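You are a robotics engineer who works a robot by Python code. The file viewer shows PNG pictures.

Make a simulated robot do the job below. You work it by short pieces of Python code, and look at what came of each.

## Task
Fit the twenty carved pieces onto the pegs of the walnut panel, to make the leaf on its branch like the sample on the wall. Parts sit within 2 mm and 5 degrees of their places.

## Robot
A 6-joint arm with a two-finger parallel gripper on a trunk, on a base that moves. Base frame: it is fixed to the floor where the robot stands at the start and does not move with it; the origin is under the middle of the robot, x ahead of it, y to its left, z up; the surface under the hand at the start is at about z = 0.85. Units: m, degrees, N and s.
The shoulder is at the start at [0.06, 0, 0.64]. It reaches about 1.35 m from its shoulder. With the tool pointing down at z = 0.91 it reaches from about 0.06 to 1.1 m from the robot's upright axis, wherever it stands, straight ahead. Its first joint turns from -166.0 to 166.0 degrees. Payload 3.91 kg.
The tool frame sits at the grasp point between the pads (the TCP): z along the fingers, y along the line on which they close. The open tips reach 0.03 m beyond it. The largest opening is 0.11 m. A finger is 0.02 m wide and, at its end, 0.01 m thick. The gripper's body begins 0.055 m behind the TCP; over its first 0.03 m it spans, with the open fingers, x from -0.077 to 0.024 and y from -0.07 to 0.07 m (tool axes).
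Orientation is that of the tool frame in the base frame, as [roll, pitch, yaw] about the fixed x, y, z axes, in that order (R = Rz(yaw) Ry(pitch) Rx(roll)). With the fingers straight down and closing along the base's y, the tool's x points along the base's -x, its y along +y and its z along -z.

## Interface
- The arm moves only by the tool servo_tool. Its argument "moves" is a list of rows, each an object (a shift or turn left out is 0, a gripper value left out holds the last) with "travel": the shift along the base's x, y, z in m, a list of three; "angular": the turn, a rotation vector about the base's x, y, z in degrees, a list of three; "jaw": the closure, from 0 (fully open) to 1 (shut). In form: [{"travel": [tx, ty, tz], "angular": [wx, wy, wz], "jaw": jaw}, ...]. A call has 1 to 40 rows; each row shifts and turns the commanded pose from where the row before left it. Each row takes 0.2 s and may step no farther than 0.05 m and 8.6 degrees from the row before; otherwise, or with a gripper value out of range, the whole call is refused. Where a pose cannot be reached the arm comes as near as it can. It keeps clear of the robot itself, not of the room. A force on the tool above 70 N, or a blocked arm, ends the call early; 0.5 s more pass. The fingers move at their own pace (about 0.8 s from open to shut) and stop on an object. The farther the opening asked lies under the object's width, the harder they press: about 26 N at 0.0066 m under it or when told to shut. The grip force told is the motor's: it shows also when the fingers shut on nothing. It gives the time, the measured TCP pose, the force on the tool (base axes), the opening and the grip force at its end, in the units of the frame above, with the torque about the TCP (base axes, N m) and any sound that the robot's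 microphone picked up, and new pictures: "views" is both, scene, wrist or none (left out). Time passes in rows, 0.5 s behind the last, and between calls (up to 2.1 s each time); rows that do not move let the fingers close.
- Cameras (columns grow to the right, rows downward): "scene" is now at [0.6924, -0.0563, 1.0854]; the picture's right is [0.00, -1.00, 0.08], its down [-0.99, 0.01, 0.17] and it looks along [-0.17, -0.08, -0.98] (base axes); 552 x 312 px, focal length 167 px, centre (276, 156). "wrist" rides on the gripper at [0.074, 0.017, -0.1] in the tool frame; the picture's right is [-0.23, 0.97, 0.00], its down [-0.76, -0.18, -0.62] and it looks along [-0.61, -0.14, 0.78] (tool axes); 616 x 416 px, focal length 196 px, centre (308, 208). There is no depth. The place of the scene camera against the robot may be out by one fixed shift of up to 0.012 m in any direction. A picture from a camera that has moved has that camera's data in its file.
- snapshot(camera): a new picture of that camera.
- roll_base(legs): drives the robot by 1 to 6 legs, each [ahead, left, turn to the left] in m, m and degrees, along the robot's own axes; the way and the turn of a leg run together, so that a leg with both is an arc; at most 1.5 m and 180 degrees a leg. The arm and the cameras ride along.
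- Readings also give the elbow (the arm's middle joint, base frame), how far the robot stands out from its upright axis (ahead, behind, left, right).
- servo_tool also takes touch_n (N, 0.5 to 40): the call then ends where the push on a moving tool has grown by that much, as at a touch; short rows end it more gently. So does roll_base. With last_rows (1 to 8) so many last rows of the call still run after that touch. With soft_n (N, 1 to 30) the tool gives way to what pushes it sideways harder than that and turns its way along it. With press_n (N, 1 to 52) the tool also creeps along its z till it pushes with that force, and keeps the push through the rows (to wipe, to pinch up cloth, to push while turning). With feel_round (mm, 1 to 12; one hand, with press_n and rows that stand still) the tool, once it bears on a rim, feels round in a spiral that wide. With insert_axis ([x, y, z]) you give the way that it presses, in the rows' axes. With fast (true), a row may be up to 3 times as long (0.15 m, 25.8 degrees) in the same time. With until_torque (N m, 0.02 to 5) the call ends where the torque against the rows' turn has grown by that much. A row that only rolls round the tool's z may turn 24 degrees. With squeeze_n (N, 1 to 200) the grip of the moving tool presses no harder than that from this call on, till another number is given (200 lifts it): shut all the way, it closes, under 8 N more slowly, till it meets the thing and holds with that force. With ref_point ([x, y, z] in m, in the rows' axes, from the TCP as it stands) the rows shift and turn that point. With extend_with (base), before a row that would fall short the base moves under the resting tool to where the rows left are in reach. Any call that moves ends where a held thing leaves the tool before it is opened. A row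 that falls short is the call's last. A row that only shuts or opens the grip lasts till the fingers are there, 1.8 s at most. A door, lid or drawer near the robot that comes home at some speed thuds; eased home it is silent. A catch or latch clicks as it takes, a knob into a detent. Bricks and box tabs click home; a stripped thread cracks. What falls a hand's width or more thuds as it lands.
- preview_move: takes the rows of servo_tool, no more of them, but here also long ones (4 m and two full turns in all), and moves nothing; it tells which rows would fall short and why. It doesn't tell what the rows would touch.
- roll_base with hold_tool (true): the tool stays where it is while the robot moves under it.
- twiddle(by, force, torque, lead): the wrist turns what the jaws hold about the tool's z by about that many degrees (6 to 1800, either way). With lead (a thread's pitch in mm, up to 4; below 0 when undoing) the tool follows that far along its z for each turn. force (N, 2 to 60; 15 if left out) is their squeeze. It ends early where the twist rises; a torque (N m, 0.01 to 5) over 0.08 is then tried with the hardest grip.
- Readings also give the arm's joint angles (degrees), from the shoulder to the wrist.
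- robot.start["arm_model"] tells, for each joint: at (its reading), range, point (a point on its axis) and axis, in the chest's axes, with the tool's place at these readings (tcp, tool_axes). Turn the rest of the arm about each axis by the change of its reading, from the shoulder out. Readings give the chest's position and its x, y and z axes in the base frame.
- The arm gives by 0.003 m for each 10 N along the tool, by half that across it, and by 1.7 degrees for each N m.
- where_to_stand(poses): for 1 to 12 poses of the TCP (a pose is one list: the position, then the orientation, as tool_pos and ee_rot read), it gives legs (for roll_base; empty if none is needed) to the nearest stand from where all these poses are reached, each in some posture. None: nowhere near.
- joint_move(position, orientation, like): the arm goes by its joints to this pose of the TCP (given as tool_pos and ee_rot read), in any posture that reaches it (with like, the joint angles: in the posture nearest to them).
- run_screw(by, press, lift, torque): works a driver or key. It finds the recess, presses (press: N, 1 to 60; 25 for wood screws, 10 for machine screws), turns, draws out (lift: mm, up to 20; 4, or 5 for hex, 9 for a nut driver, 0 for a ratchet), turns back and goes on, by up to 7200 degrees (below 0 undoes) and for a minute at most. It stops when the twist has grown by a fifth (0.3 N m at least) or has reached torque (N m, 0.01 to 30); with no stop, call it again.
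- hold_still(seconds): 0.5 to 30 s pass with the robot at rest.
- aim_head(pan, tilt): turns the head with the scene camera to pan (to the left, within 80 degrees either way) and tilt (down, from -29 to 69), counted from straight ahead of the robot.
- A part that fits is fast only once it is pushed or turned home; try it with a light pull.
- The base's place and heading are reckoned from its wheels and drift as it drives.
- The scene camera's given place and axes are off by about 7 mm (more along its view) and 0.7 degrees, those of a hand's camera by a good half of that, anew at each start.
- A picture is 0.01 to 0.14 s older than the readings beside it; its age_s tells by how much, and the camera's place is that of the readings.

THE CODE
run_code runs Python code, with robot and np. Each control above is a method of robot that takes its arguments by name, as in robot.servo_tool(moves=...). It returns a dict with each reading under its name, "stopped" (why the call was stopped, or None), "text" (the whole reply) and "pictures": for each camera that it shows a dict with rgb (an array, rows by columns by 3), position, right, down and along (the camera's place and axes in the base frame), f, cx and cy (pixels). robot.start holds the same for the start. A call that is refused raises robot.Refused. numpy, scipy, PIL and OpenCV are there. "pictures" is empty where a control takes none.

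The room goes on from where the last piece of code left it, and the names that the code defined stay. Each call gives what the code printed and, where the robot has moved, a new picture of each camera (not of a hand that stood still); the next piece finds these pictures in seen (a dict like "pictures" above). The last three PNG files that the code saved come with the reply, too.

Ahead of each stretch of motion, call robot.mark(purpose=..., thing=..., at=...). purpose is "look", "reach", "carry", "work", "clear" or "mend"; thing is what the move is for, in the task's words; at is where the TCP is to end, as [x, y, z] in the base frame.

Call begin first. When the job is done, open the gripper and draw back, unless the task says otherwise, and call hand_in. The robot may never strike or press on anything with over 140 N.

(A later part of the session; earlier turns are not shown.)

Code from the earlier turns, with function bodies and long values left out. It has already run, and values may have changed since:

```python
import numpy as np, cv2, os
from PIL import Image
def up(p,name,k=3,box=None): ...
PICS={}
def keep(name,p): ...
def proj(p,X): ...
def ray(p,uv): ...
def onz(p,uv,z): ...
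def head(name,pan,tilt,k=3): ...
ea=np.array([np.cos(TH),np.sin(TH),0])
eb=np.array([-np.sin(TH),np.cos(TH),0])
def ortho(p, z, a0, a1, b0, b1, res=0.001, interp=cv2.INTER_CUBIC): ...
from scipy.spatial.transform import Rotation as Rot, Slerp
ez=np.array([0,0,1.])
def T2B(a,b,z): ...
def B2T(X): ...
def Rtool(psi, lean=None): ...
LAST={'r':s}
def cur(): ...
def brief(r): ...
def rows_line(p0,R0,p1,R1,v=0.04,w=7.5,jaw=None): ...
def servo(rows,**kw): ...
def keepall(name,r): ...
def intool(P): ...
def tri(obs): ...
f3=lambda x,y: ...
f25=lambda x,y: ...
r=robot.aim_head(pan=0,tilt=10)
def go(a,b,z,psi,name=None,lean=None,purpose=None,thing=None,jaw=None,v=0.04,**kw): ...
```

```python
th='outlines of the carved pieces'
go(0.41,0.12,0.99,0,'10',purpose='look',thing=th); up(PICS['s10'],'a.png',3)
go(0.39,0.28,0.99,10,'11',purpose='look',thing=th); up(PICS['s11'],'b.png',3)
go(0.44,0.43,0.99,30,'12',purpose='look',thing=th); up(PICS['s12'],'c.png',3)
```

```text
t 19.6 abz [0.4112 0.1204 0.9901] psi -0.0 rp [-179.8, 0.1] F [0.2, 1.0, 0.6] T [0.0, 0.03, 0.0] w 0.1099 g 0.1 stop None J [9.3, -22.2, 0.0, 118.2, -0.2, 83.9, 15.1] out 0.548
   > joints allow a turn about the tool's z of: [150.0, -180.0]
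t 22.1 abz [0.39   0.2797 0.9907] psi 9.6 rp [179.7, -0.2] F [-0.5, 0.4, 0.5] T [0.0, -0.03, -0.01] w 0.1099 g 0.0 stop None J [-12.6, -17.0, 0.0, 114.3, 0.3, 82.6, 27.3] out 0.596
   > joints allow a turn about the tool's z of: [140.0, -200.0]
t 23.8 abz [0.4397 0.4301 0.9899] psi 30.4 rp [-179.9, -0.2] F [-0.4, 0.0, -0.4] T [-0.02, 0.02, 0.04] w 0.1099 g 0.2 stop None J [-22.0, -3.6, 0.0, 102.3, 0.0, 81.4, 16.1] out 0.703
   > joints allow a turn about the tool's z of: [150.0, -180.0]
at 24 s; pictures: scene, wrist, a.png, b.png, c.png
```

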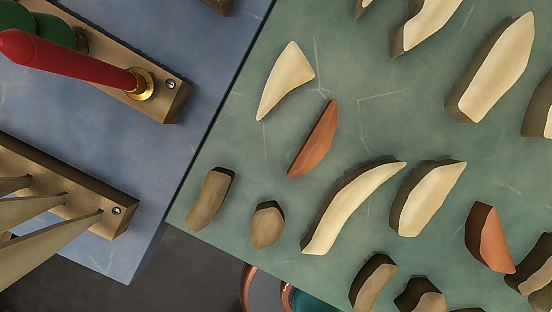

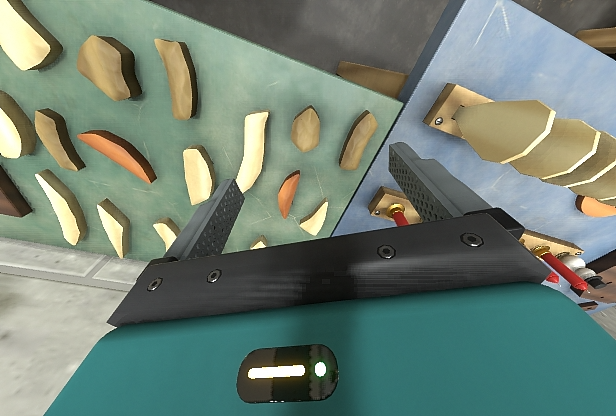

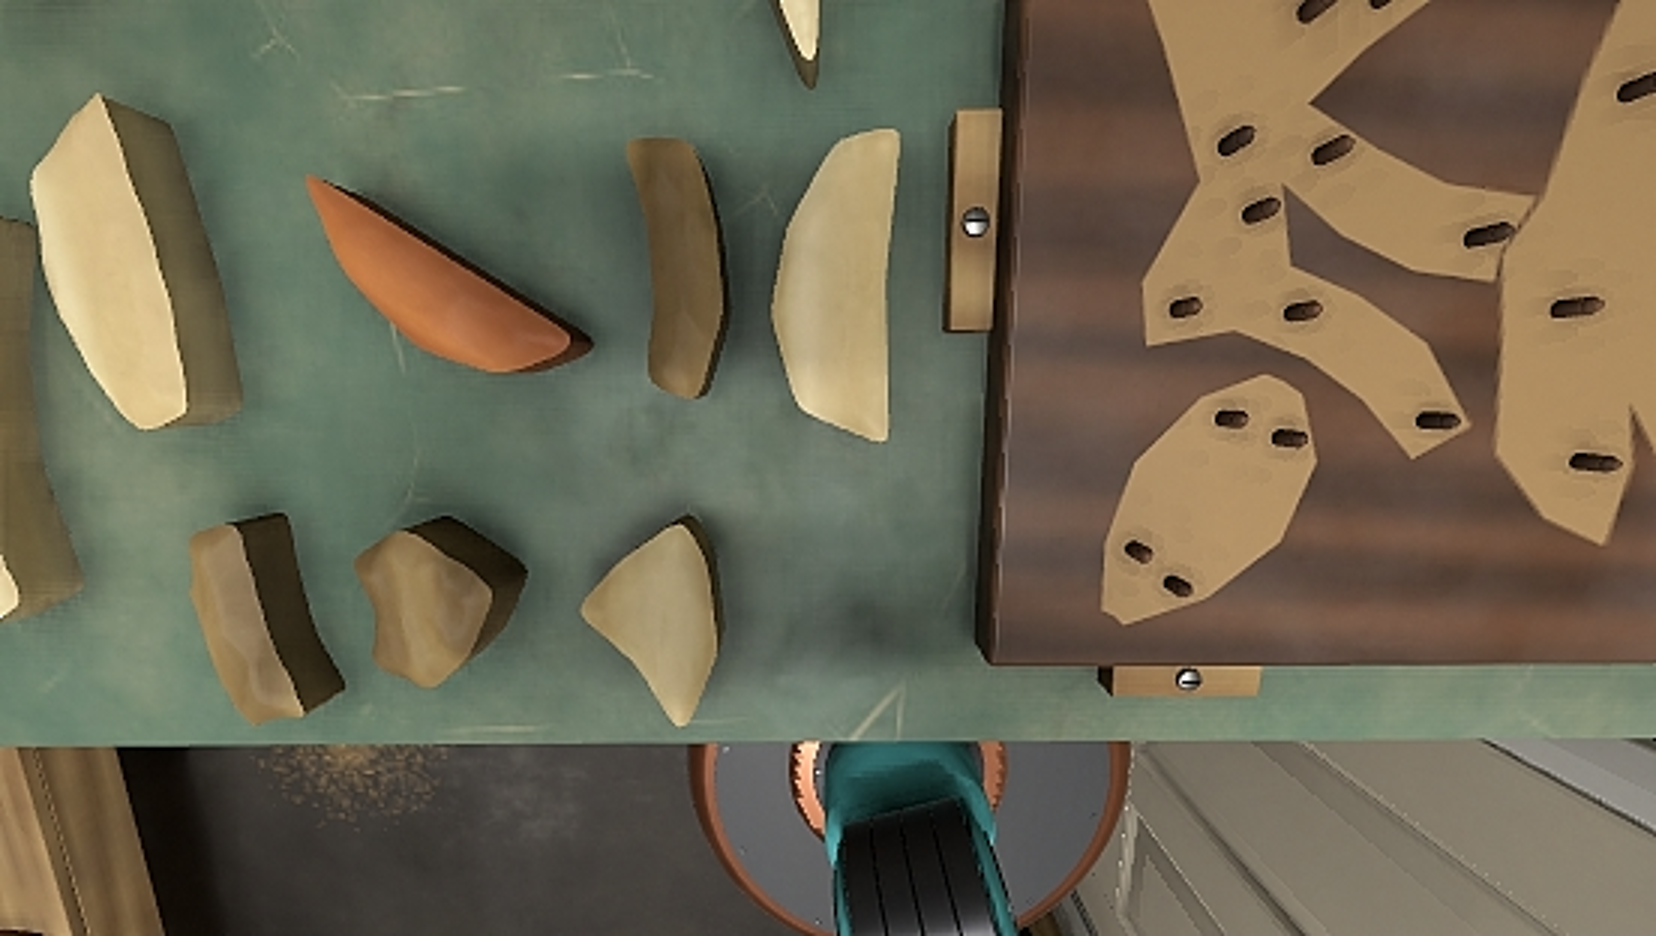

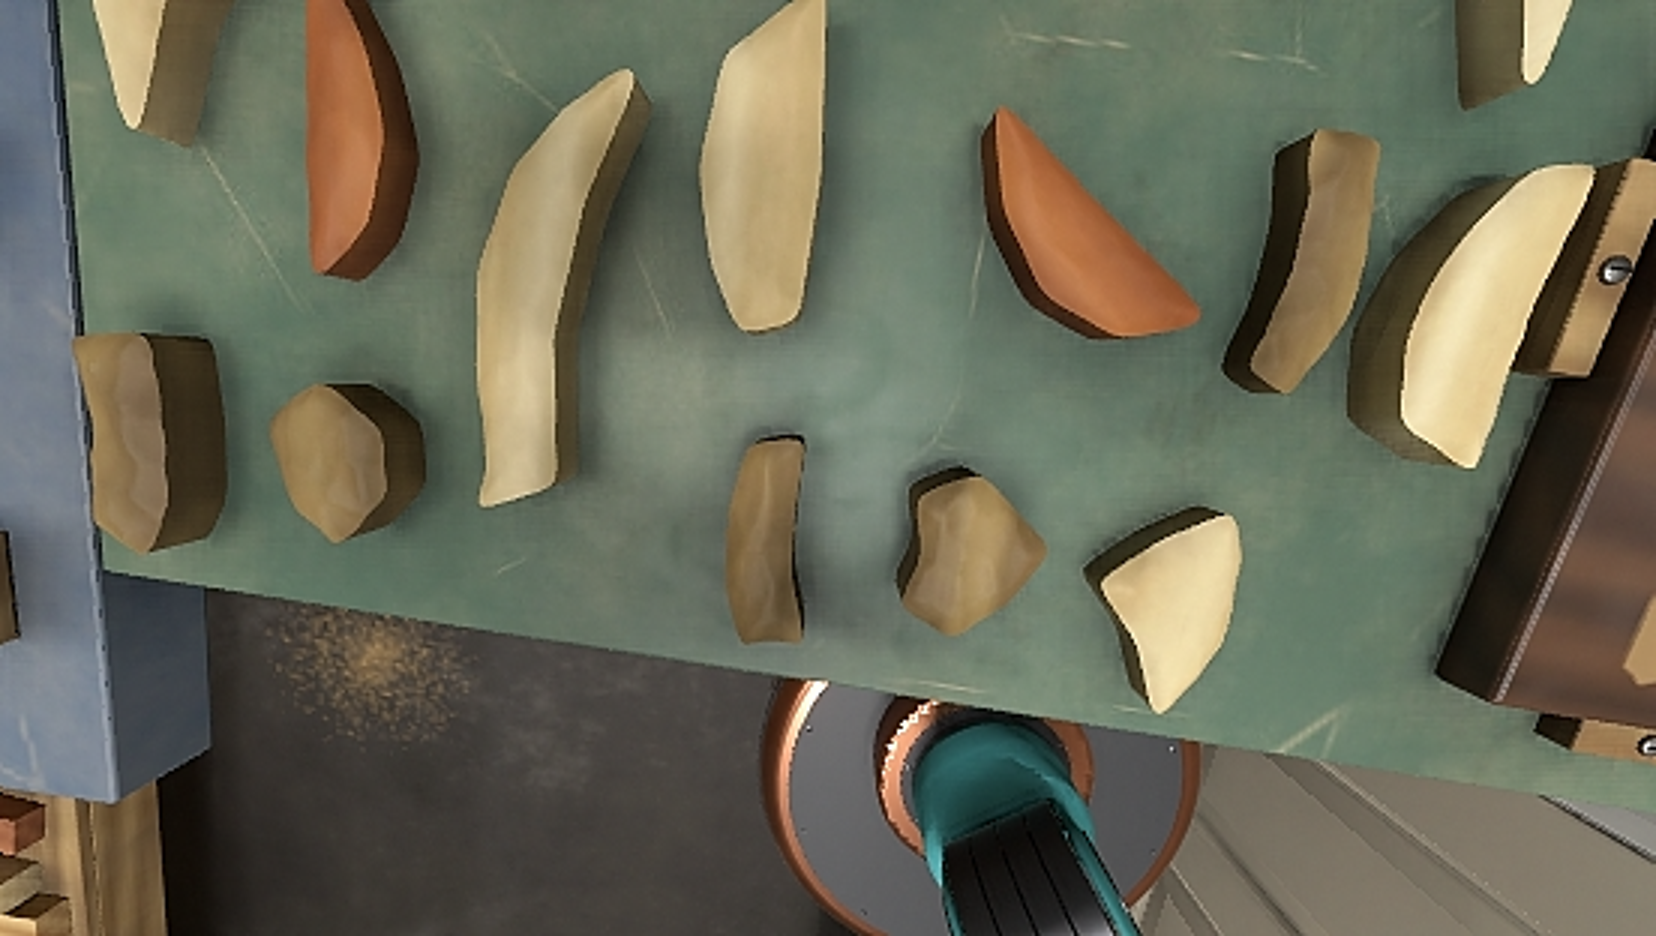

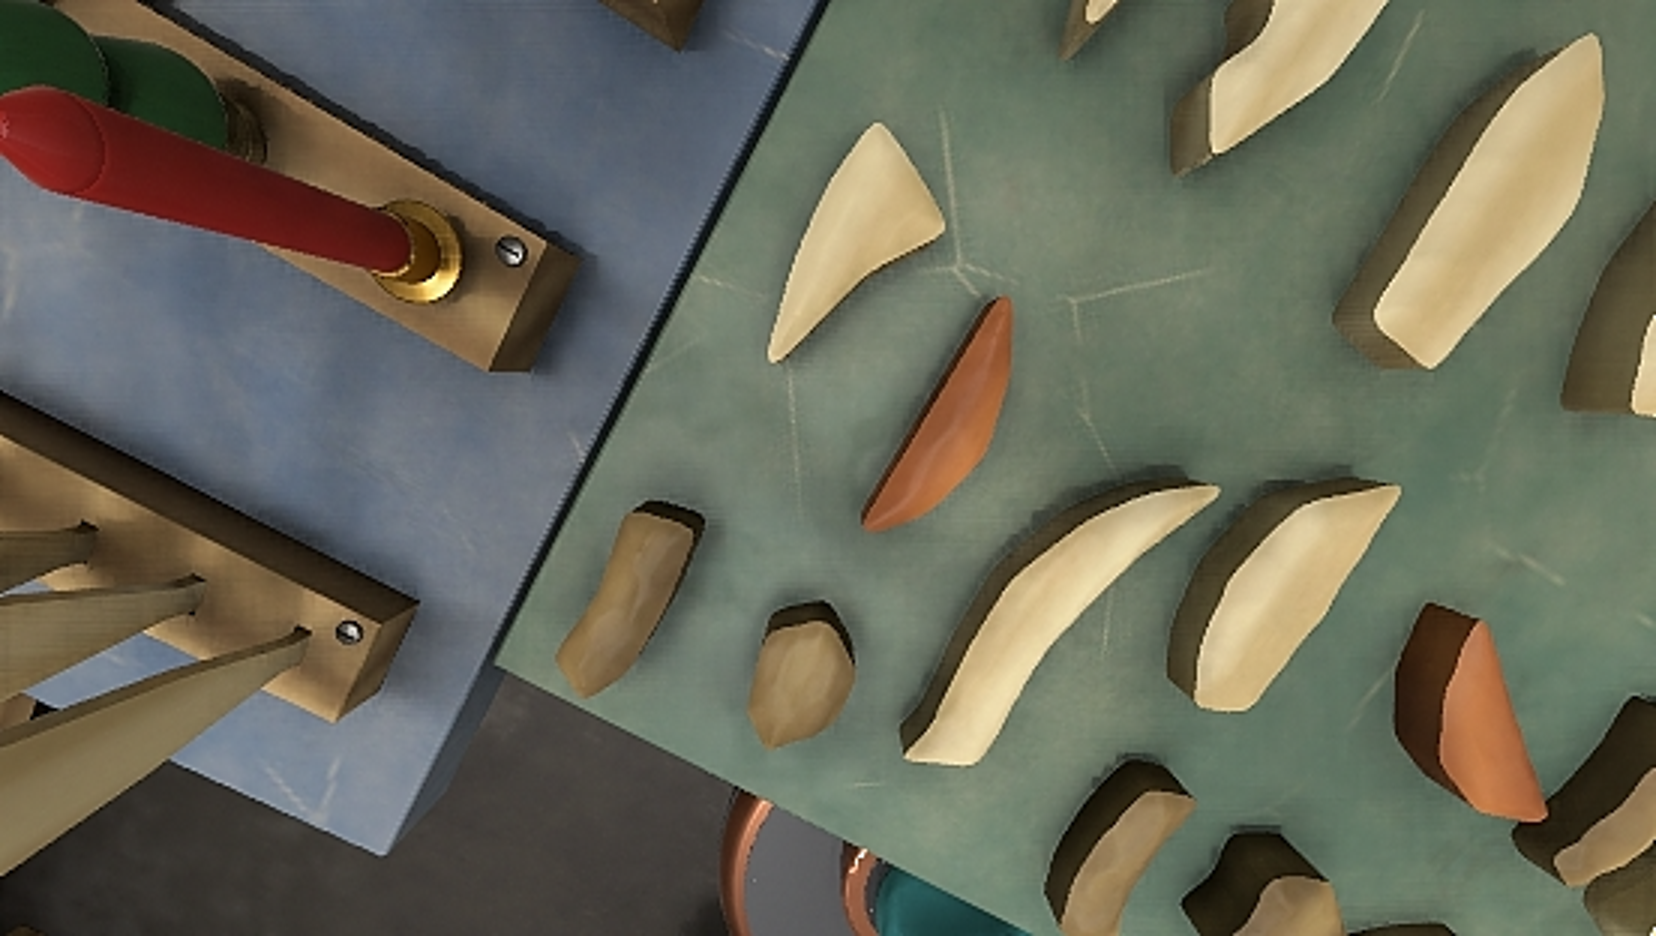

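```python
go(0.59,0.43,1.0,20,'13',purpose='look',thing=th); up(PICS['s13'],'a.png',3)
go(0.60,0.30,0.99,0,'14',purpose='look',thing=th); up(PICS['s14'],'b.png',3)
go(0.56,0.17,0.99,-10,'15',purpose='look',thing=th); up(PICS['s15'],'c.png',3)
```

```text
t 25.5 abz [0.5909 0.4299 0.9984] psi 19.9 rp [-179.9, 0.1] F [0.2, 0.2, 0.2] T [0.01, 0.02, 0.0] w 0.1099 g 0.1 stop None J [-12.7, 7.0, 0.0, 89.4, -0.1, 83.4, 17.2] out 0.838
   > joints allow a turn about the tool's z of: [150.0, -190.0]
t 27.1 abz [0.6001 0.2987 0.9922] psi -0.1 rp [-180.0, 0.2] F [-0.8, -0.8, -0.6] T [0.02, 0.0, 0.02] w 0.1099 g 0.1 stop None J [-2.3, 1.1, 0.0, 97.2, -0.1, 81.4, 26.8] out 0.793
   > joints allow a turn about the tool's z of: [140.0, -190.0]
t 28.9 abz [0.5592 0.1721 0.9878] psi -10.0 rp [-179.9, 0.0] F [-0.1, -0.4, -0.3] T [0.04, 0.0, 0.01] w 0.1099 g 0.0 stop None J [8.2, -6.9, 0.0, 105.8, 0.0, 81.0, 26.3] out 0.699
   > joints allow a turn about the tool's z of: [140.0, -190.0]
at 29 s; pictures: scene, wrist, a.png, b.png, c.png
```

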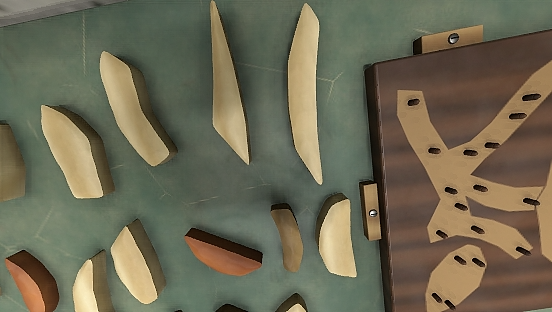

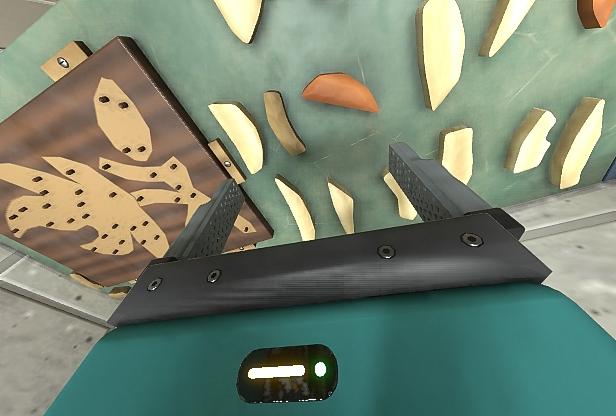

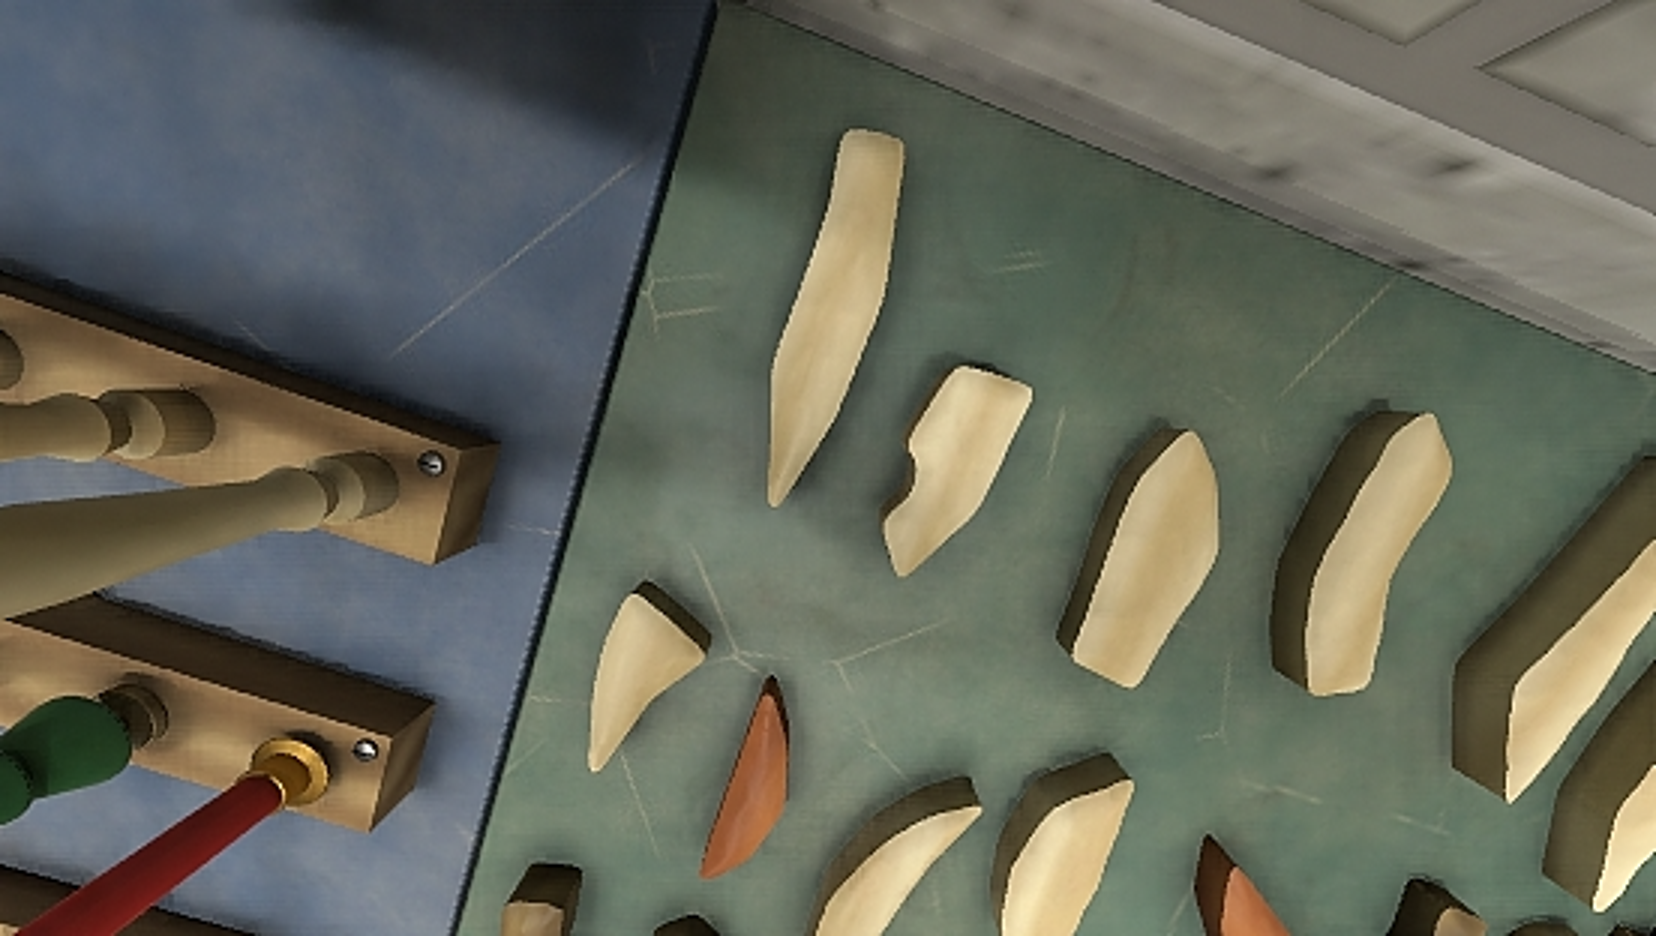

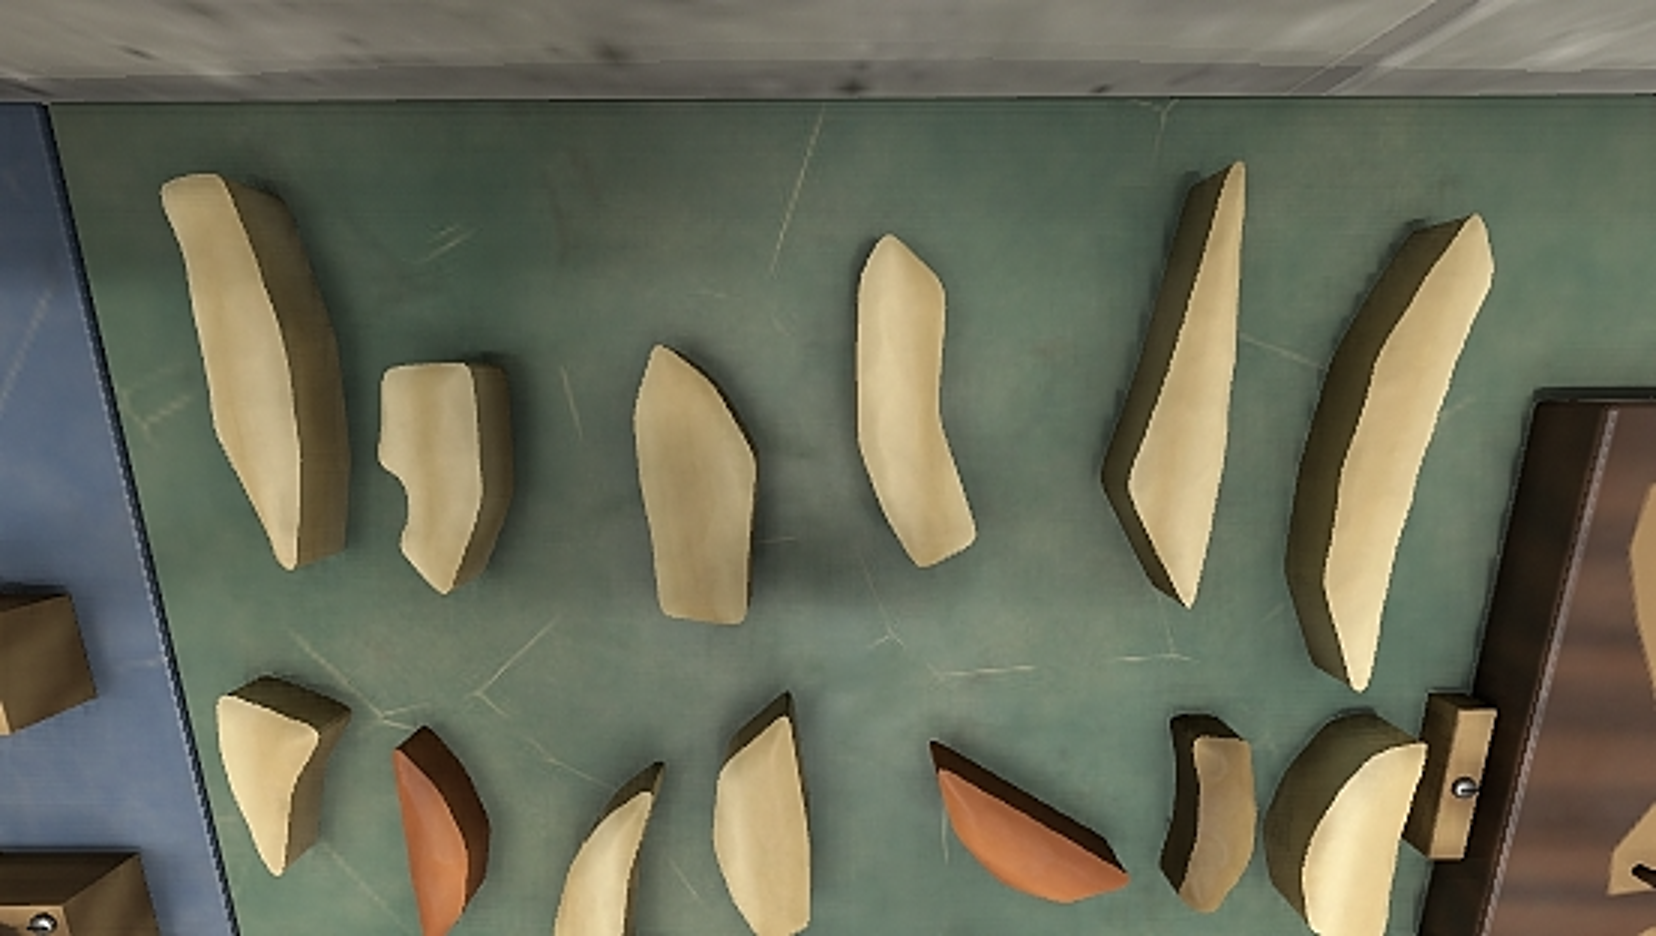

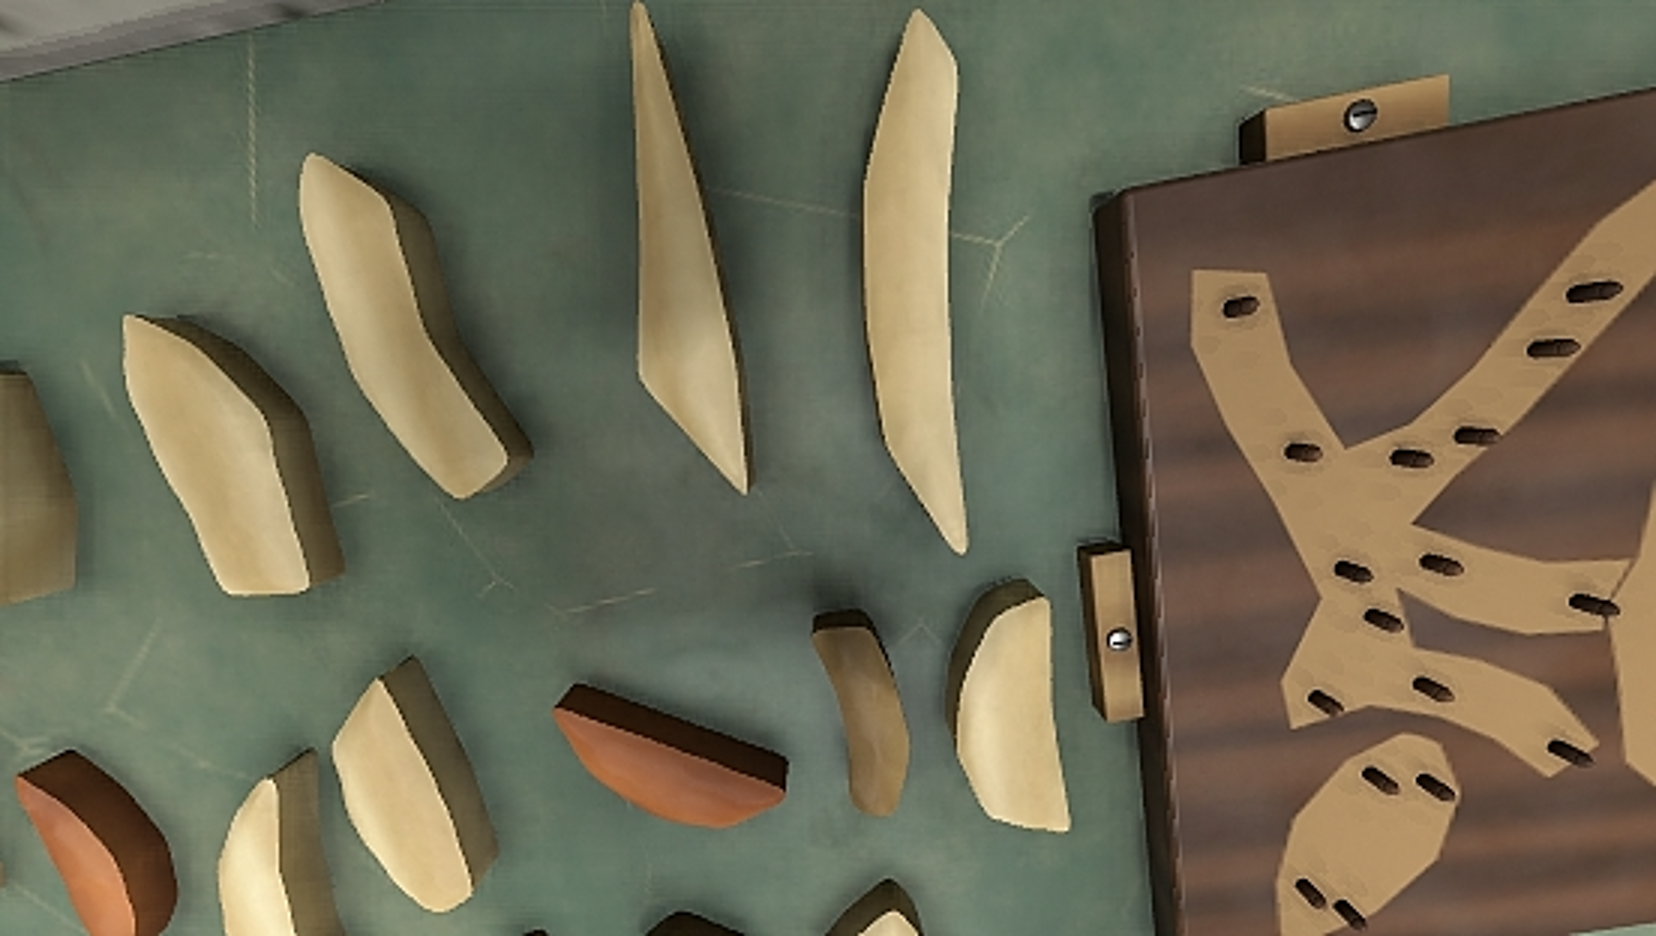

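```python
import scipy, scipy.sparse as sp, scipy.sparse.linalg as spl
from scipy.optimize import least_squares
from scipy.ndimage import map_coordinates, gaussian_filter
print(scipy.__version__, cv2.__version__, os.cpu_count())
for m in ['shapely','matplotlib','skimage','numba','torch']:
    try: __import__(m); print(m,'ok')
    except Exception as e: print(m,'no')
MT=np.stack([ea,eb,ez])  # base->table
# tool poses for the first pictures (arm at its start pose)
for n in ['s0','s1','s2','s3','s4','w0']:
    PICS[n]['tp']=np.array([0.6014,-0.0477,1.0678]); PICS[n]['rpy']=np.array([179.9,-0.2,180.0]); PICS[n]['gw']=0.11
def nomcam(n):
    P=PICS[n]; R=np.stack([P['right'],P['down'],P['along']],1); U,_,V=np.linalg.svd(R); R=U@V
    return MT@P['position'], MT@R
CAM={n:nomcam(n) for n in PICS}
FOC={'s':167.3,'w':195.5}
def pj(n,X,cam=None):
    c,R=cam if cam is not None else CAM[n]; P=PICS[n]; d=(np.asarray(X)-c)@R
    return np.stack([P['cx']+FOC[n[0]]*d[...,0]/d[...,2],P['cy']+FOC[n[0]]*d[...,1]/d[...,2]],-1)
def depth(n,X,cam=None):
    c,R=cam if cam is not None else CAM[n]; return (np.asarray(X)-c)@R[:,2]
def bp(n,uv,z,cam=None):
    c,R=cam if cam is not None else CAM[n]; P=PICS[n]; uv=np.asarray(uv,float); f=FOC[n[0]]
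    d=np.stack([(uv[...,0]-P['cx'])/f,(uv[...,1]-P['cy'])/f,np.ones(uv.shape[:-1])],-1)@R.T
    return c+d*((z-c[2])/d[...,2])[...,None]
from PIL import ImageDraw
def overlay(n,curves,k=3,box=None,name=None,pts=None,labels=None):
    im=Image.fromarray(PICS[n]['rgb']); x0,y0=0,0
    if box is not None: box=[int(v) for v in box]; im=im.crop(box); x0,y0=box[:2]
    im=im.resize((int(im.width*k),int(im.height*k)),Image.BICUBIC); d=ImageDraw.Draw(im)
    for X,col,closed in curves:
        if (depth(n,X)<0.01).any(): continue
        uv=(pj(n,X)-[x0,y0])*k-0.5
        if closed: uv=np.vstack([uv,uv[:1]])
        d.line([tuple(q) for q in uv],fill=col,width=1)
    for uv,col in (pts or []):
        for q in (np.asarray(uv)-[x0,y0])*k-0.5: d.ellipse([q[0]-1,q[1]-1,q[0]+1,q[1]+1],fill=col)
    d.text((3,3),n,fill='yellow')
    if name: im.save(name)
    return im
# manual tie points (x3 for scene, x2.5 for wrist)
TP={
'screwFL':{'s1':(778,492),'s7':(651,646),'s6':(834,88),'s5':(1342,523),'w0':(417,417),'s0':(1246,517),'s2':(422,134),'s3':(685,106),'s15':(1360,116),'w6':(808,574),'w8':(1476,163)},
'screwL':{'s0':(991,703),'s1':(570,717),'s2':(209,450),'s3':(494,365),'s5':(1052,709),'s6':(637,492),'s10':(976,222),'s11':(1614,270),'s14':(1464,788),'s15':(1119,639),'w0':(511,203),'w6':(899,378)},
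'screwNL':{'s6':(834,809),'s9':(467,835),'s10':(1188,679),'w6':(691,92),'s2':(433,656),'s3':(609,569),'w9':(415*2.5,53*2.5)},
'screwNR':{'s6':(1428,811),'s9':(1256,832),'w6':(176,246),'w8':(417,40),'w9':(155*2.5,121*2.5)},
'screwFR':{'s0':(1600,685),'s6':(1591,83),'s7':(1164,669),'s8':(623,284),'w8':(895,525),'s1':(982,568)},
'screwR':{'s8':(1071,557),'w8':(624,448),'s9':(1611,393)},
'tipR':{'s6':(1648,565),'s8':(1051,675),'s9':(1529,493),'w8':(605,391)},
'scrA':{'s1':(622,459),'s7':(376,675),'s6':(572,146),'s5':(1133,457),'s15':(999,245),'s2':(45,42),'s3':(446,23)},
'scrB':{'s12':(958,267),'s13':(736,657),'s14':(383,721),'s0':(240,356),'s5':(347,355),'s4':(843,355)},
'scrC':{'s12':(1073,301),'s13':(837,664),'s14':(478,694),'s0':(333,371),'s5':(424,368),'s4':(897,363),'s15':(112,708)},
'scrD':{'s10':(899,686),'s11':(1337,709),'s9':(224,834),'s6':(629,813)},
'scrE':{'s13':(1222,736),'s14':(889,636),'s15':(497,581),'s10':(272,41),'s4':(1219,460)},
}
tn=list(TP)
def applycal(n,x):
    c,R=nomcam(n); o=0 if n[0]=='s' else 6
    c=c+R@x[o:o+3]; R=R@Rot.from_rotvec(x[o+3:o+6]).as_matrix()
    if n[0]=='s': c=c+x[12:15]
    return c,R
def res_tp(x):
    cams={n:applycal(n,x) for n in PICS}; out=[]
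    for i,t in enumerate(tn):
        for n,uv in TP[t].items(): out.append(pj(n,x[15+3*i:18+3*i],cams[n])-np.array(uv)/(3 if n[0]=='s' else 2.5))
    return np.concatenate(out+[x[0:3]/0.007,x[3:6]/0.012,x[6:9]/0.004,x[9:12]/0.007,x[12:15]/0.007])
x0=np.concatenate([np.zeros(15)]+[tri([(n,np.array(uv)/(3 if n[0]=='s' else 2.5)) for n,uv in TP[t].items()])[0] for t in tn])
sol=least_squares(res_tp,x0,loss='soft_l1'); x=sol.x
print((x[:15]*1000).round(1)); print(np.sqrt((sol.fun[:-15]**2).mean()))
k=0
for i,t in enumerate(tn):
    print(t,x[15+3*i:18+3*i].round(4),{n:sol.fun[k+2*j:k+2*j+2].round(1).tolist() for j,n in enumerate(TP[t])}); k+=2*len(TP[t])
CAL=x[:15].copy()
```

```text
1.16.1 4.12.0 2
shapely no
matplotlib no
skimage no
numba no
torch no
[ 9.  -6.  -8.9  7.2 -4.2 11.3 -1.1  3.4  3.1 -2.  -0.9 -1.2 -1.7 -5.7
  0.9]
0.4225729252989478
screwFL [ 0.6959 -0.0165  0.8622] {'s1': [-0.1, 0.4], 's7': [-0.3, 0.0], 's6': [-0.0, 0.0], 's5': [0.1, -0.3], 'w0': [0.1, 0.5], 's0': [0.3, -0.3], 's2': [0.2, 0.3], 's3': [0.2, 0.2], 's15': [-0.2, 0.1], 'w6': [0.1, -0.2], 'w8': [-0.0, 0.2]}
screwL [0.5537 0.0623 0.8622] {'s0': [0.3, -0.0], 's1': [-0.2, 0.2], 's2': [0.2, -0.2], 's3': [0.2, -0.0], 's5': [0.3, 0.1], 's6': [0.1, -0.1], 's10': [-0.2, -0.1], 's11': [-0.1, 0.0], 's14': [-0.3, -0.1], 's15': [-0.0, 0.4], 'w0': [-0.2, 0.1], 'w6': [0.4, -0.1]}
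screwNL [ 0.4101 -0.0139  0.8624] {'s6': [-0.2, 0.1], 's9': [-0.0, -0.5], 's10': [0.2, 0.1], 'w6': [-0.2, -0.3], 's2': [0.0, 0.2], 's3': [-0.3, 0.2], 'w9': [0.1, 0.3]}
screwNR [ 0.4074 -0.2744  0.8619] {'s6': [-0.0, 0.0], 's9': [0.2, -0.0], 'w6': [0.1, -0.0], 'w8': [-0.1, 0.0], 'w9': [0.2, -0.1]}
screwFR [ 0.694  -0.2766  0.8621] {'s0': [-0.0, -0.2], 's6': [-0.0, 0.0], 's7': [0.4, -0.2], 's8': [-0.1, 0.1], 'w8': [-0.2, -0.2], 's1': [0.1, -0.3]}
screwR [ 0.5506 -0.3527  0.8639] {'s8': [0.6, 0.7], 'w8': [-0.0, 0.8], 's9': [-0.4, -0.5]}
tipR [ 0.523  -0.328   0.8698] {'s6': [0.4, -0.1], 's8': [-0.2, -0.3], 's9': [-0.1, 0.1], 'w8': [-0.1, -0.7]}
scrA [0.6841 0.0809 0.8513] {'s1': [-1.6, 0.7], 's7': [0.4, -0.3], 's6': [0.3, -0.6], 's5': [0.9, 0.8], 's15': [-0.2, -0.8], 's2': [-1.5, 0.6], 's3': [0.3, 0.6]}
scrB [0.5779 0.4476 0.8516] {'s12': [-0.0, 0.9], 's13': [0.5, -0.2], 's14': [0.2, -0.7], 's0': [-0.5, 0.1], 's5': [-1.2, -0.4], 's4': [0.2, -0.0]}
scrC [0.5875 0.4114 0.8518] {'s12': [-0.1, 0.3], 's13': [0.2, -0.1], 's14': [0.2, -0.0], 's0': [-0.4, -0.3], 's5': [-0.3, -0.6], 's4': [0.8, 0.2], 's15': [0.1, 0.2]}
scrD [0.4002 0.0815 0.8512] {'s10': [-0.6, 1.3], 's11': [0.4, 0.4], 's9': [0.0, -0.5], 's6': [0.1, -1.4]}
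scrE [0.6081 0.2627 0.8527] {'s13': [-0.2, -0.1], 's14': [0.3, 0.3], 's15': [-0.4, 0.2], 's10': [0.9, -0.9], 's4': [-0.7, 0.0]}
at 29 s; pictures: none, as the robot has not moved
```

```python
CAM={n:applycal(n,CAL) for n in PICS}
def orth(n,z,a0,a1,b0,b1,res,img=None,interp=cv2.INTER_CUBIC):
    A,B=np.meshgrid(a1-(np.arange(round((a1-a0)/res))+.5)*res,b1-(np.arange(round((b1-b0)/res))+.5)*res,indexing='ij')
    X=np.stack([A,B,np.full_like(A,z)],-1); uv=pj(n,X).astype(np.float32); uv[depth(n,X)<0.01]=-100
    return cv2.remap(PICS[n]['rgb'] if img is None else img,uv[...,0]-.5,uv[...,1]-.5,interp)
PB=(0.41,0.69,-0.35,0.06); res=0.00025
o=orth('s6',0.870,*PB,res)
g=cv2.GaussianBlur(o.astype(np.float32),(0,0),2)
feat=(g[...,1]-g[...,2])/(g[...,1]+20)
m=((feat>0.2)|(g[...,1]>115)).astype(np.uint8)
Image.fromarray(o).save('a.png'); Image.fromarray((np.clip(feat*2.5,0,1)*255).astype(np.uint8)).save('b.png')
```

```text
at 29 s; pictures: a.png, b.png
```

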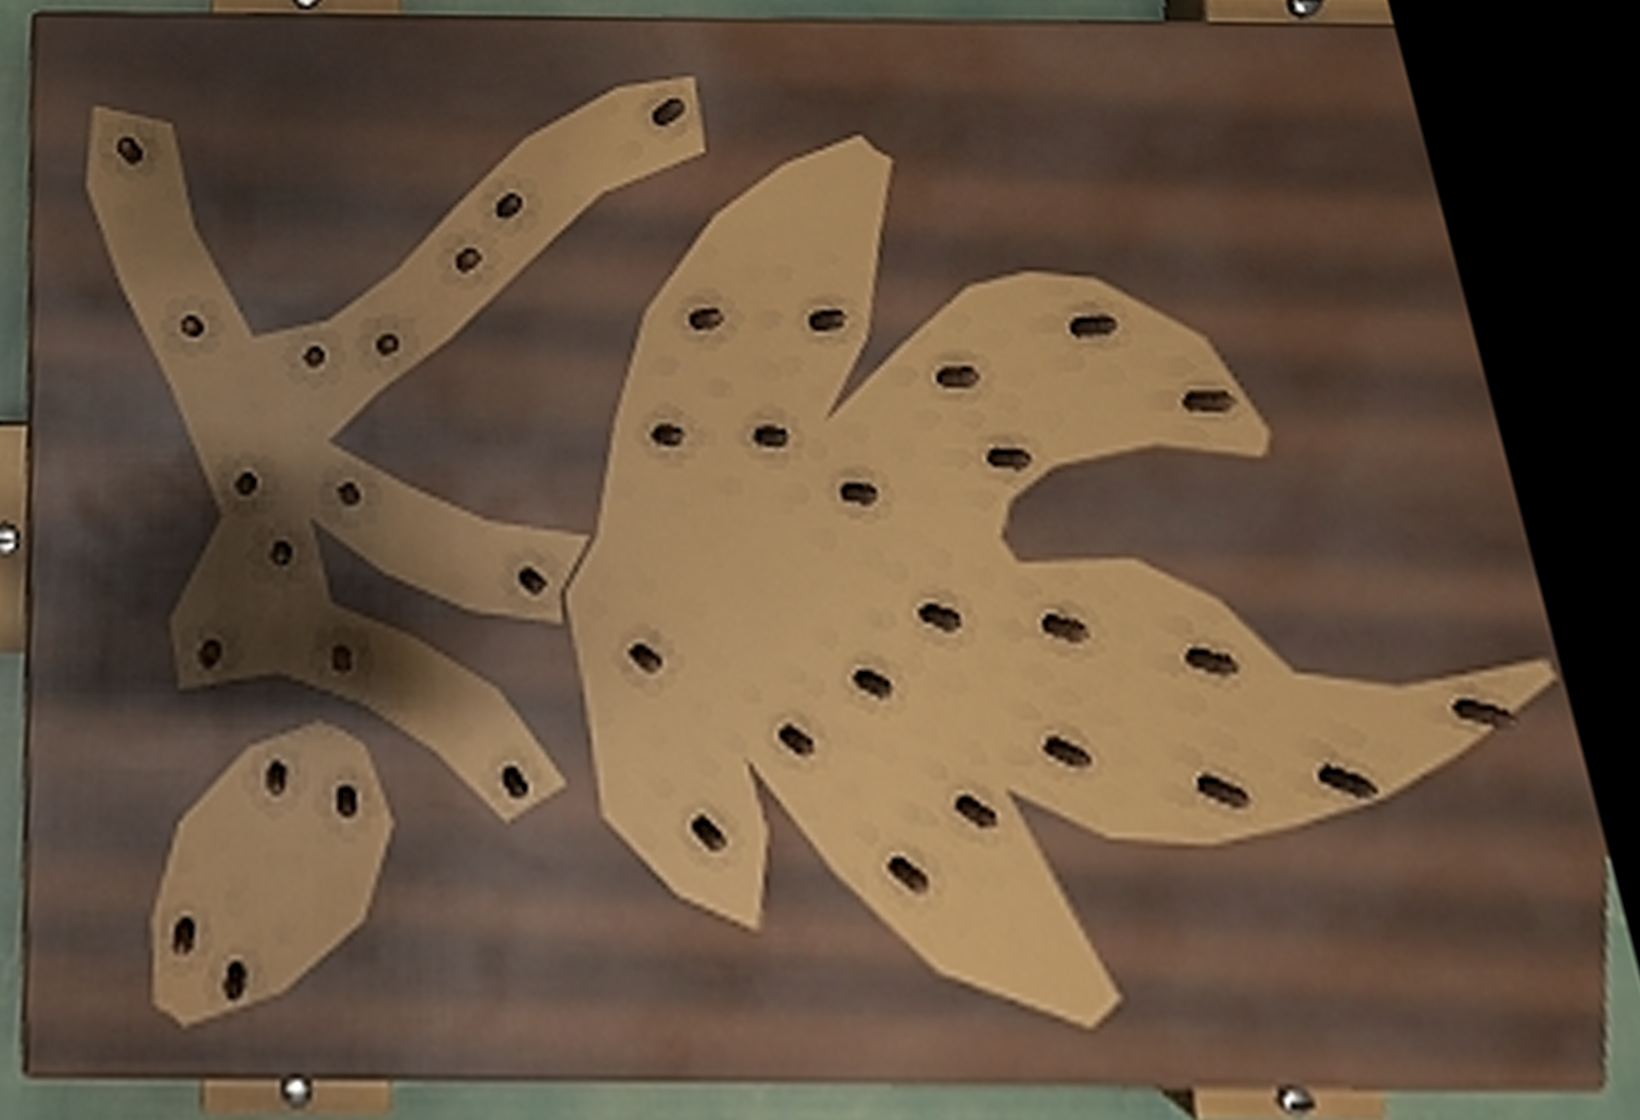

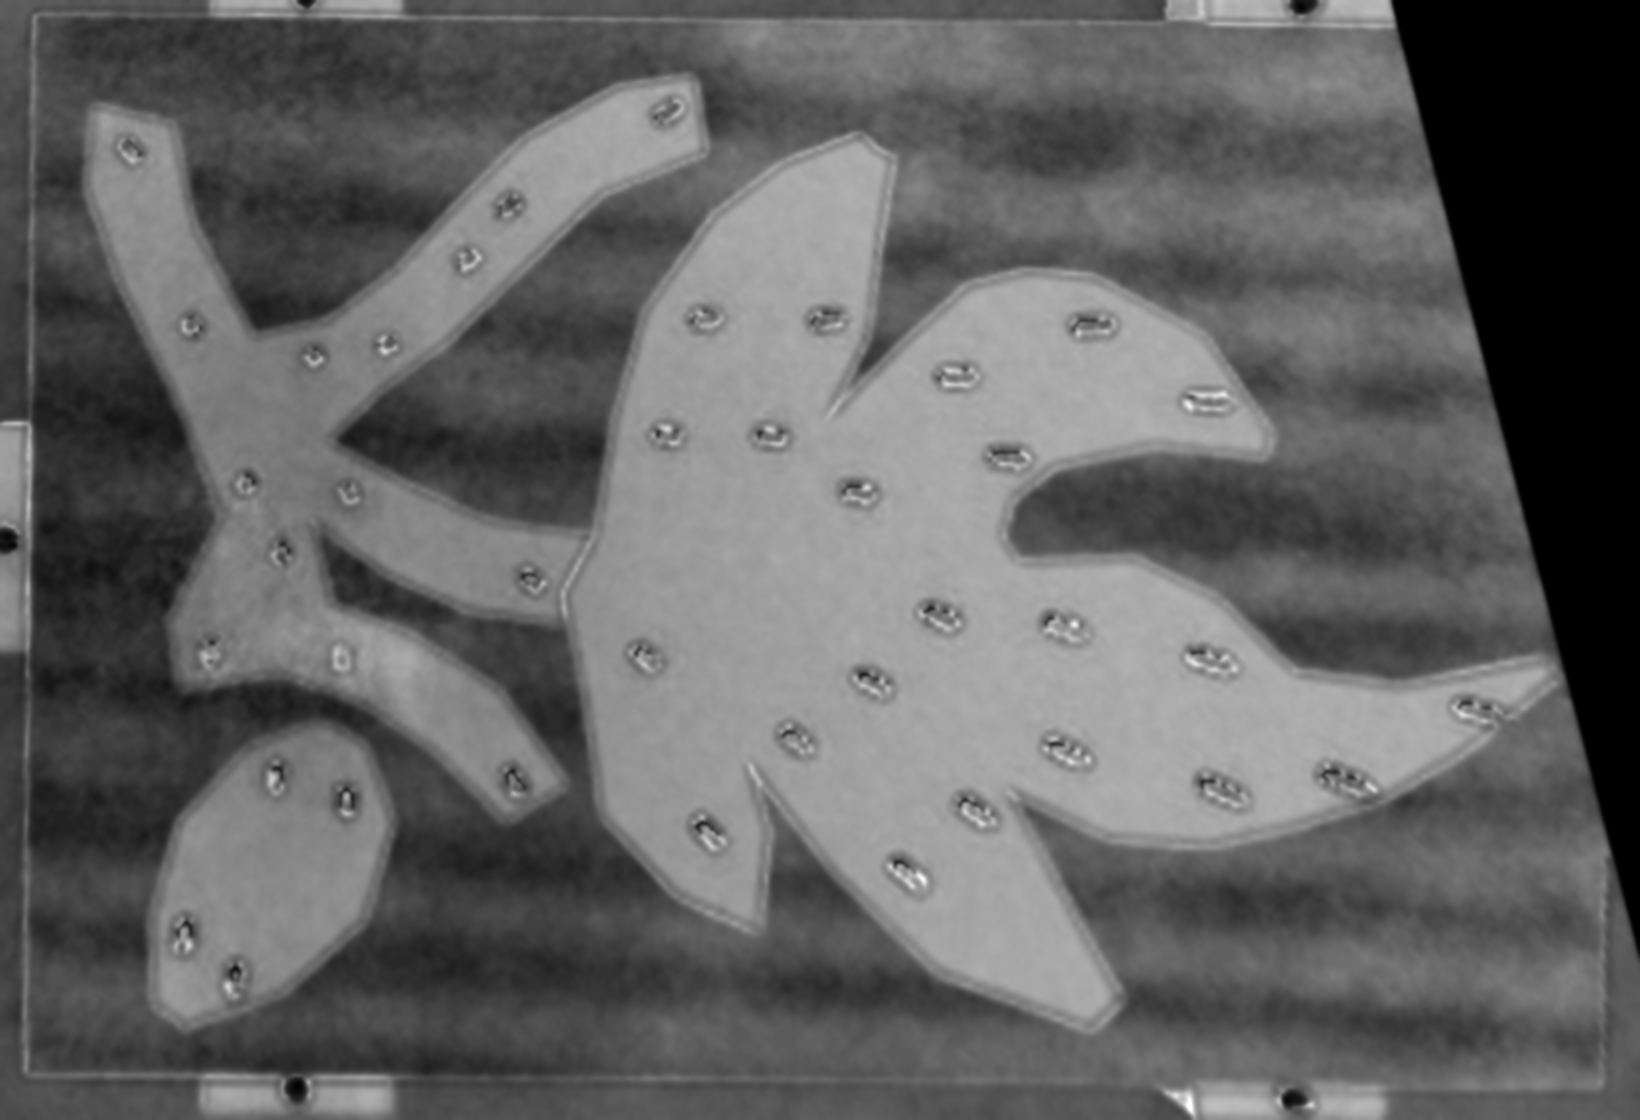

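```python
for i in ['6']+[str(k) for k in range(8,16)]:
    a,Ra=intool(PICS['s'+i]); b,Rb=intool(PICS['w'+i])
    cs,Rs=nomcam('s'+i); cw,Rw=nomcam('w'+i)
    if i=='6': Rb0=Rb; Rr0=Rw.T@Rs
    print(i,(a*1000).round(1),(b*1000).round(1),Rot.from_matrix(Rb@Rb0.T).as_rotvec(degrees=True).round(2),'| rel',(Rw.T@(cs-cw)*1000).round(2),Rot.from_matrix(Rr0.T@Rw.T@Rs).as_rotvec(degrees=True).round(2),PICS['s'+i]['pantilt'],PICS['s'+i]['age_s'],PICS['w'+i]['age_s'])
```

```text
6 [-89.8  -0.4 -16.8] [  74.    16.9 -100.5] [-0. -0.  0.] | rel [ 20.64  76.05 167.06] [-0. -0.  0.] [ 0.1 10.1] 0.025 0.02
8 [-90.3  -1.  -17.1] [  74.2   16.3 -100.6] [ 0.03 -0.13 -0.05] | rel [ 20.64  76.45 167.55] [0.08 0.03 0.03] [-0.1 10. ] 0.036 0.031
9 [-91.    0.2 -17.1] [  74.    17.7 -100.8] [-0.09 -0.09 -0.09] | rel [ 20.37  76.91 167.93] [0.06 0.16 0.08] [-0.1 10. ] 0.051 0.046
10 [-91.2  -0.3 -16.4] [ 73.3  17.9 -99.5] [-0.05 -0.26 -0.08] | rel [ 19.53  76.52 167.51] [-0.04  0.12  0.04] [-0.1 10. ] 0.032 0.026
11 [-90.6  -0.6 -17.2] [  75.4   15.5 -100.7] [-0.02 -0.25 -0.11] | rel [ 21.95  77.02 168.38] [-0.02  0.12  0.01] [-0.1 10. ] 0.029 0.024
12 [-91.2  -0.9 -17.2] [  73.2   17.8 -100.5] [-0.06 -0.15 -0.08] | rel [ 19.05  76.65 167.47] [0.   0.1  0.08] [-0.1 10. ] 0.027 0.022
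13 [-90.2   0.  -17.9] [  74.1   18.4 -101.8] [-0.02 -0.09 -0.06] | rel [ 19.56  76.38 167.76] [-0.02  0.1   0.03] [-0.1 10. ] 0.025 0.02
14 [-90.1  -0.4 -16.8] [ 74.8  17.  -99.7] [-0.   -0.21 -0.15] | rel [ 20.34  76.9  167.42] [0.01 0.12 0.12] [-0.1 10. ] 0.04 0.035
15 [-90.4  -0.5 -17.3] [  75.2   16.6 -100.5] [-0.02 -0.14 -0.12] | rel [ 20.84  77.39 168.  ] [-0.    0.04  0.14] [-0.1 10. ] 0.021 0.016
at 29 s; pictures: none, as the robot has not moved
```

```python
ZT=0.8512; ZP=0.870
SIL=[[(94,107),(173,124),(194,228),(253,336),(325,322),(396,272),(528,136),(617,87),(693,76),(705,151),(604,191),(442,347),(384,390),(329,440),(410,487),(486,521),(587,536),(563,593),(561,623),(466,608),(386,574),(314,521),(329,602),(410,632),(499,692),(566,784),(507,821),(433,747),(360,699),(285,674),(181,688),(171,619),(220,516),(174,391),(121,283),(87,188)],
[(321,721),(363,744),(392,824),(365,918),(282,993),(186,1026),(155,1002),(152,920),(178,825),(247,749)],
[(861,135),(892,159),(868,336),(828,418),(900,345),(968,287),(1026,271),(1094,279),(1205,339),(1270,431),(1265,457),(1157,445),(1055,465),(1015,497),(1002,536),(1018,562),(1137,559),(1219,600),(1294,672),(1397,686),(1545,660),(1556,679),(1480,744),(1381,800),(1290,830),(1212,845),(1111,838),(1010,789),(1121,996),(1094,1028),(941,974),(833,871),(749,761),(769,828),(758,930),(676,891),(603,814),(590,715),(567,594),(598,535),(618,414),(645,315),(714,216),(781,166)]]
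def area(P): return 0.5*np.sum(P[:,0]*np.roll(P[:,1],-1)-P[:,1]*np.roll(P[:,0],-1))
def ccw(P): return P if area(P)>0 else P[::-1].copy()
SIL=[ccw(np.array([[0.69-(v+.5)*0.00025,0.06-(u+.5)*0.00025] for u,v in S])) for S in SIL]
PEG0=[(133,154),(192,326),(314,356),(385,345),(464,262),(503,209),(658,119),(247,482),(348,492),(283,550),(526,574),(212,648),(341,654),(509,773),(276,767),(346,792),(186,925),(236,969),
(696,320),(816,321),(658,434),(761,435),(846,491),(945,377),(1078,326),(1191,401),(995,457),(927,612),(1050,623),(1196,656),(1462,707),(1328,773),(1206,784),(1053,745),(963,803),(897,865),(861,676),(788,731),(639,651),(700,823)]
PEG=np.array([[0.69-(v+.5)*0.00025,0.06-(u+.5)*0.00025] for u,v in PEG0]); print(len(PEG))
# gripper mask in the wrist picture (open fingers)
def wmask_open():
    m=np.zeros((416,616),np.uint8)
    for poly in [[(0,416),(60,416)],[(30,416),(104,318),(148,256),(162,254),(212,194),(228,176),(236,175),(248,197),(226,243),(423,217),(386,170),(386,141),(404,139),(436,157),(474,208),(503,204),(528,227),(524,243),(556,270),(548,283),(616,320),(616,416)]]:
        cv2.fillPoly(m,[np.array(poly,np.int32)],1)
    return cv2.dilate(m,np.ones((5,5),np.uint8))
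WM=wmask_open()
MASK={n:(WM if n[0]=='w' else np.zeros((312,552),np.uint8)) for n in PICS}
m=np.zeros((312,552),np.uint8); cv2.fillPoly(m,[np.array([(25,140),(70,130),(135,200),(200,312),(0,312),(0,250)],np.int32)],1); MASK['s3']=m
def matness(n):
    g=cv2.GaussianBlur(PICS[n]['rgb'].astype(np.float32),(0,0),0.5)
    return ((g[...,1]-g[...,0])/(g[...,1]+15)-0.5*(g[...,1]-g[...,2])/(g[...,1]+15)+0.08).astype(np.float32)  # >0: mat
GB=(0.385,0.775,-0.39,0.51); res=0.0005
zs=ZT+np.arange(0,0.045,0.001); HH=np.zeros((780,1800))
MN={n:np.where(MASK[n]>0,-1,np.clip(matness(n),-.2,.2)).astype(np.float32) for n in PICS}
alive=np.ones((780,1800),bool)
for z in zs:
    cnt=np.zeros((780,1800))
    for n in PICS:
        o=orth(n,z,*GB,res,img=MN[n],interp=cv2.INTER_LINEAR); cnt+=o>0.03
    alive&=cnt<1; HH+=alive*0.001
Image.fromarray(cv2.applyColorMap((HH/0.045*255).astype(np.uint8),cv2.COLORMAP_JET)[...,::-1]).save('a.png')
```

```text
40
at 29 s; pictures: a.png
```

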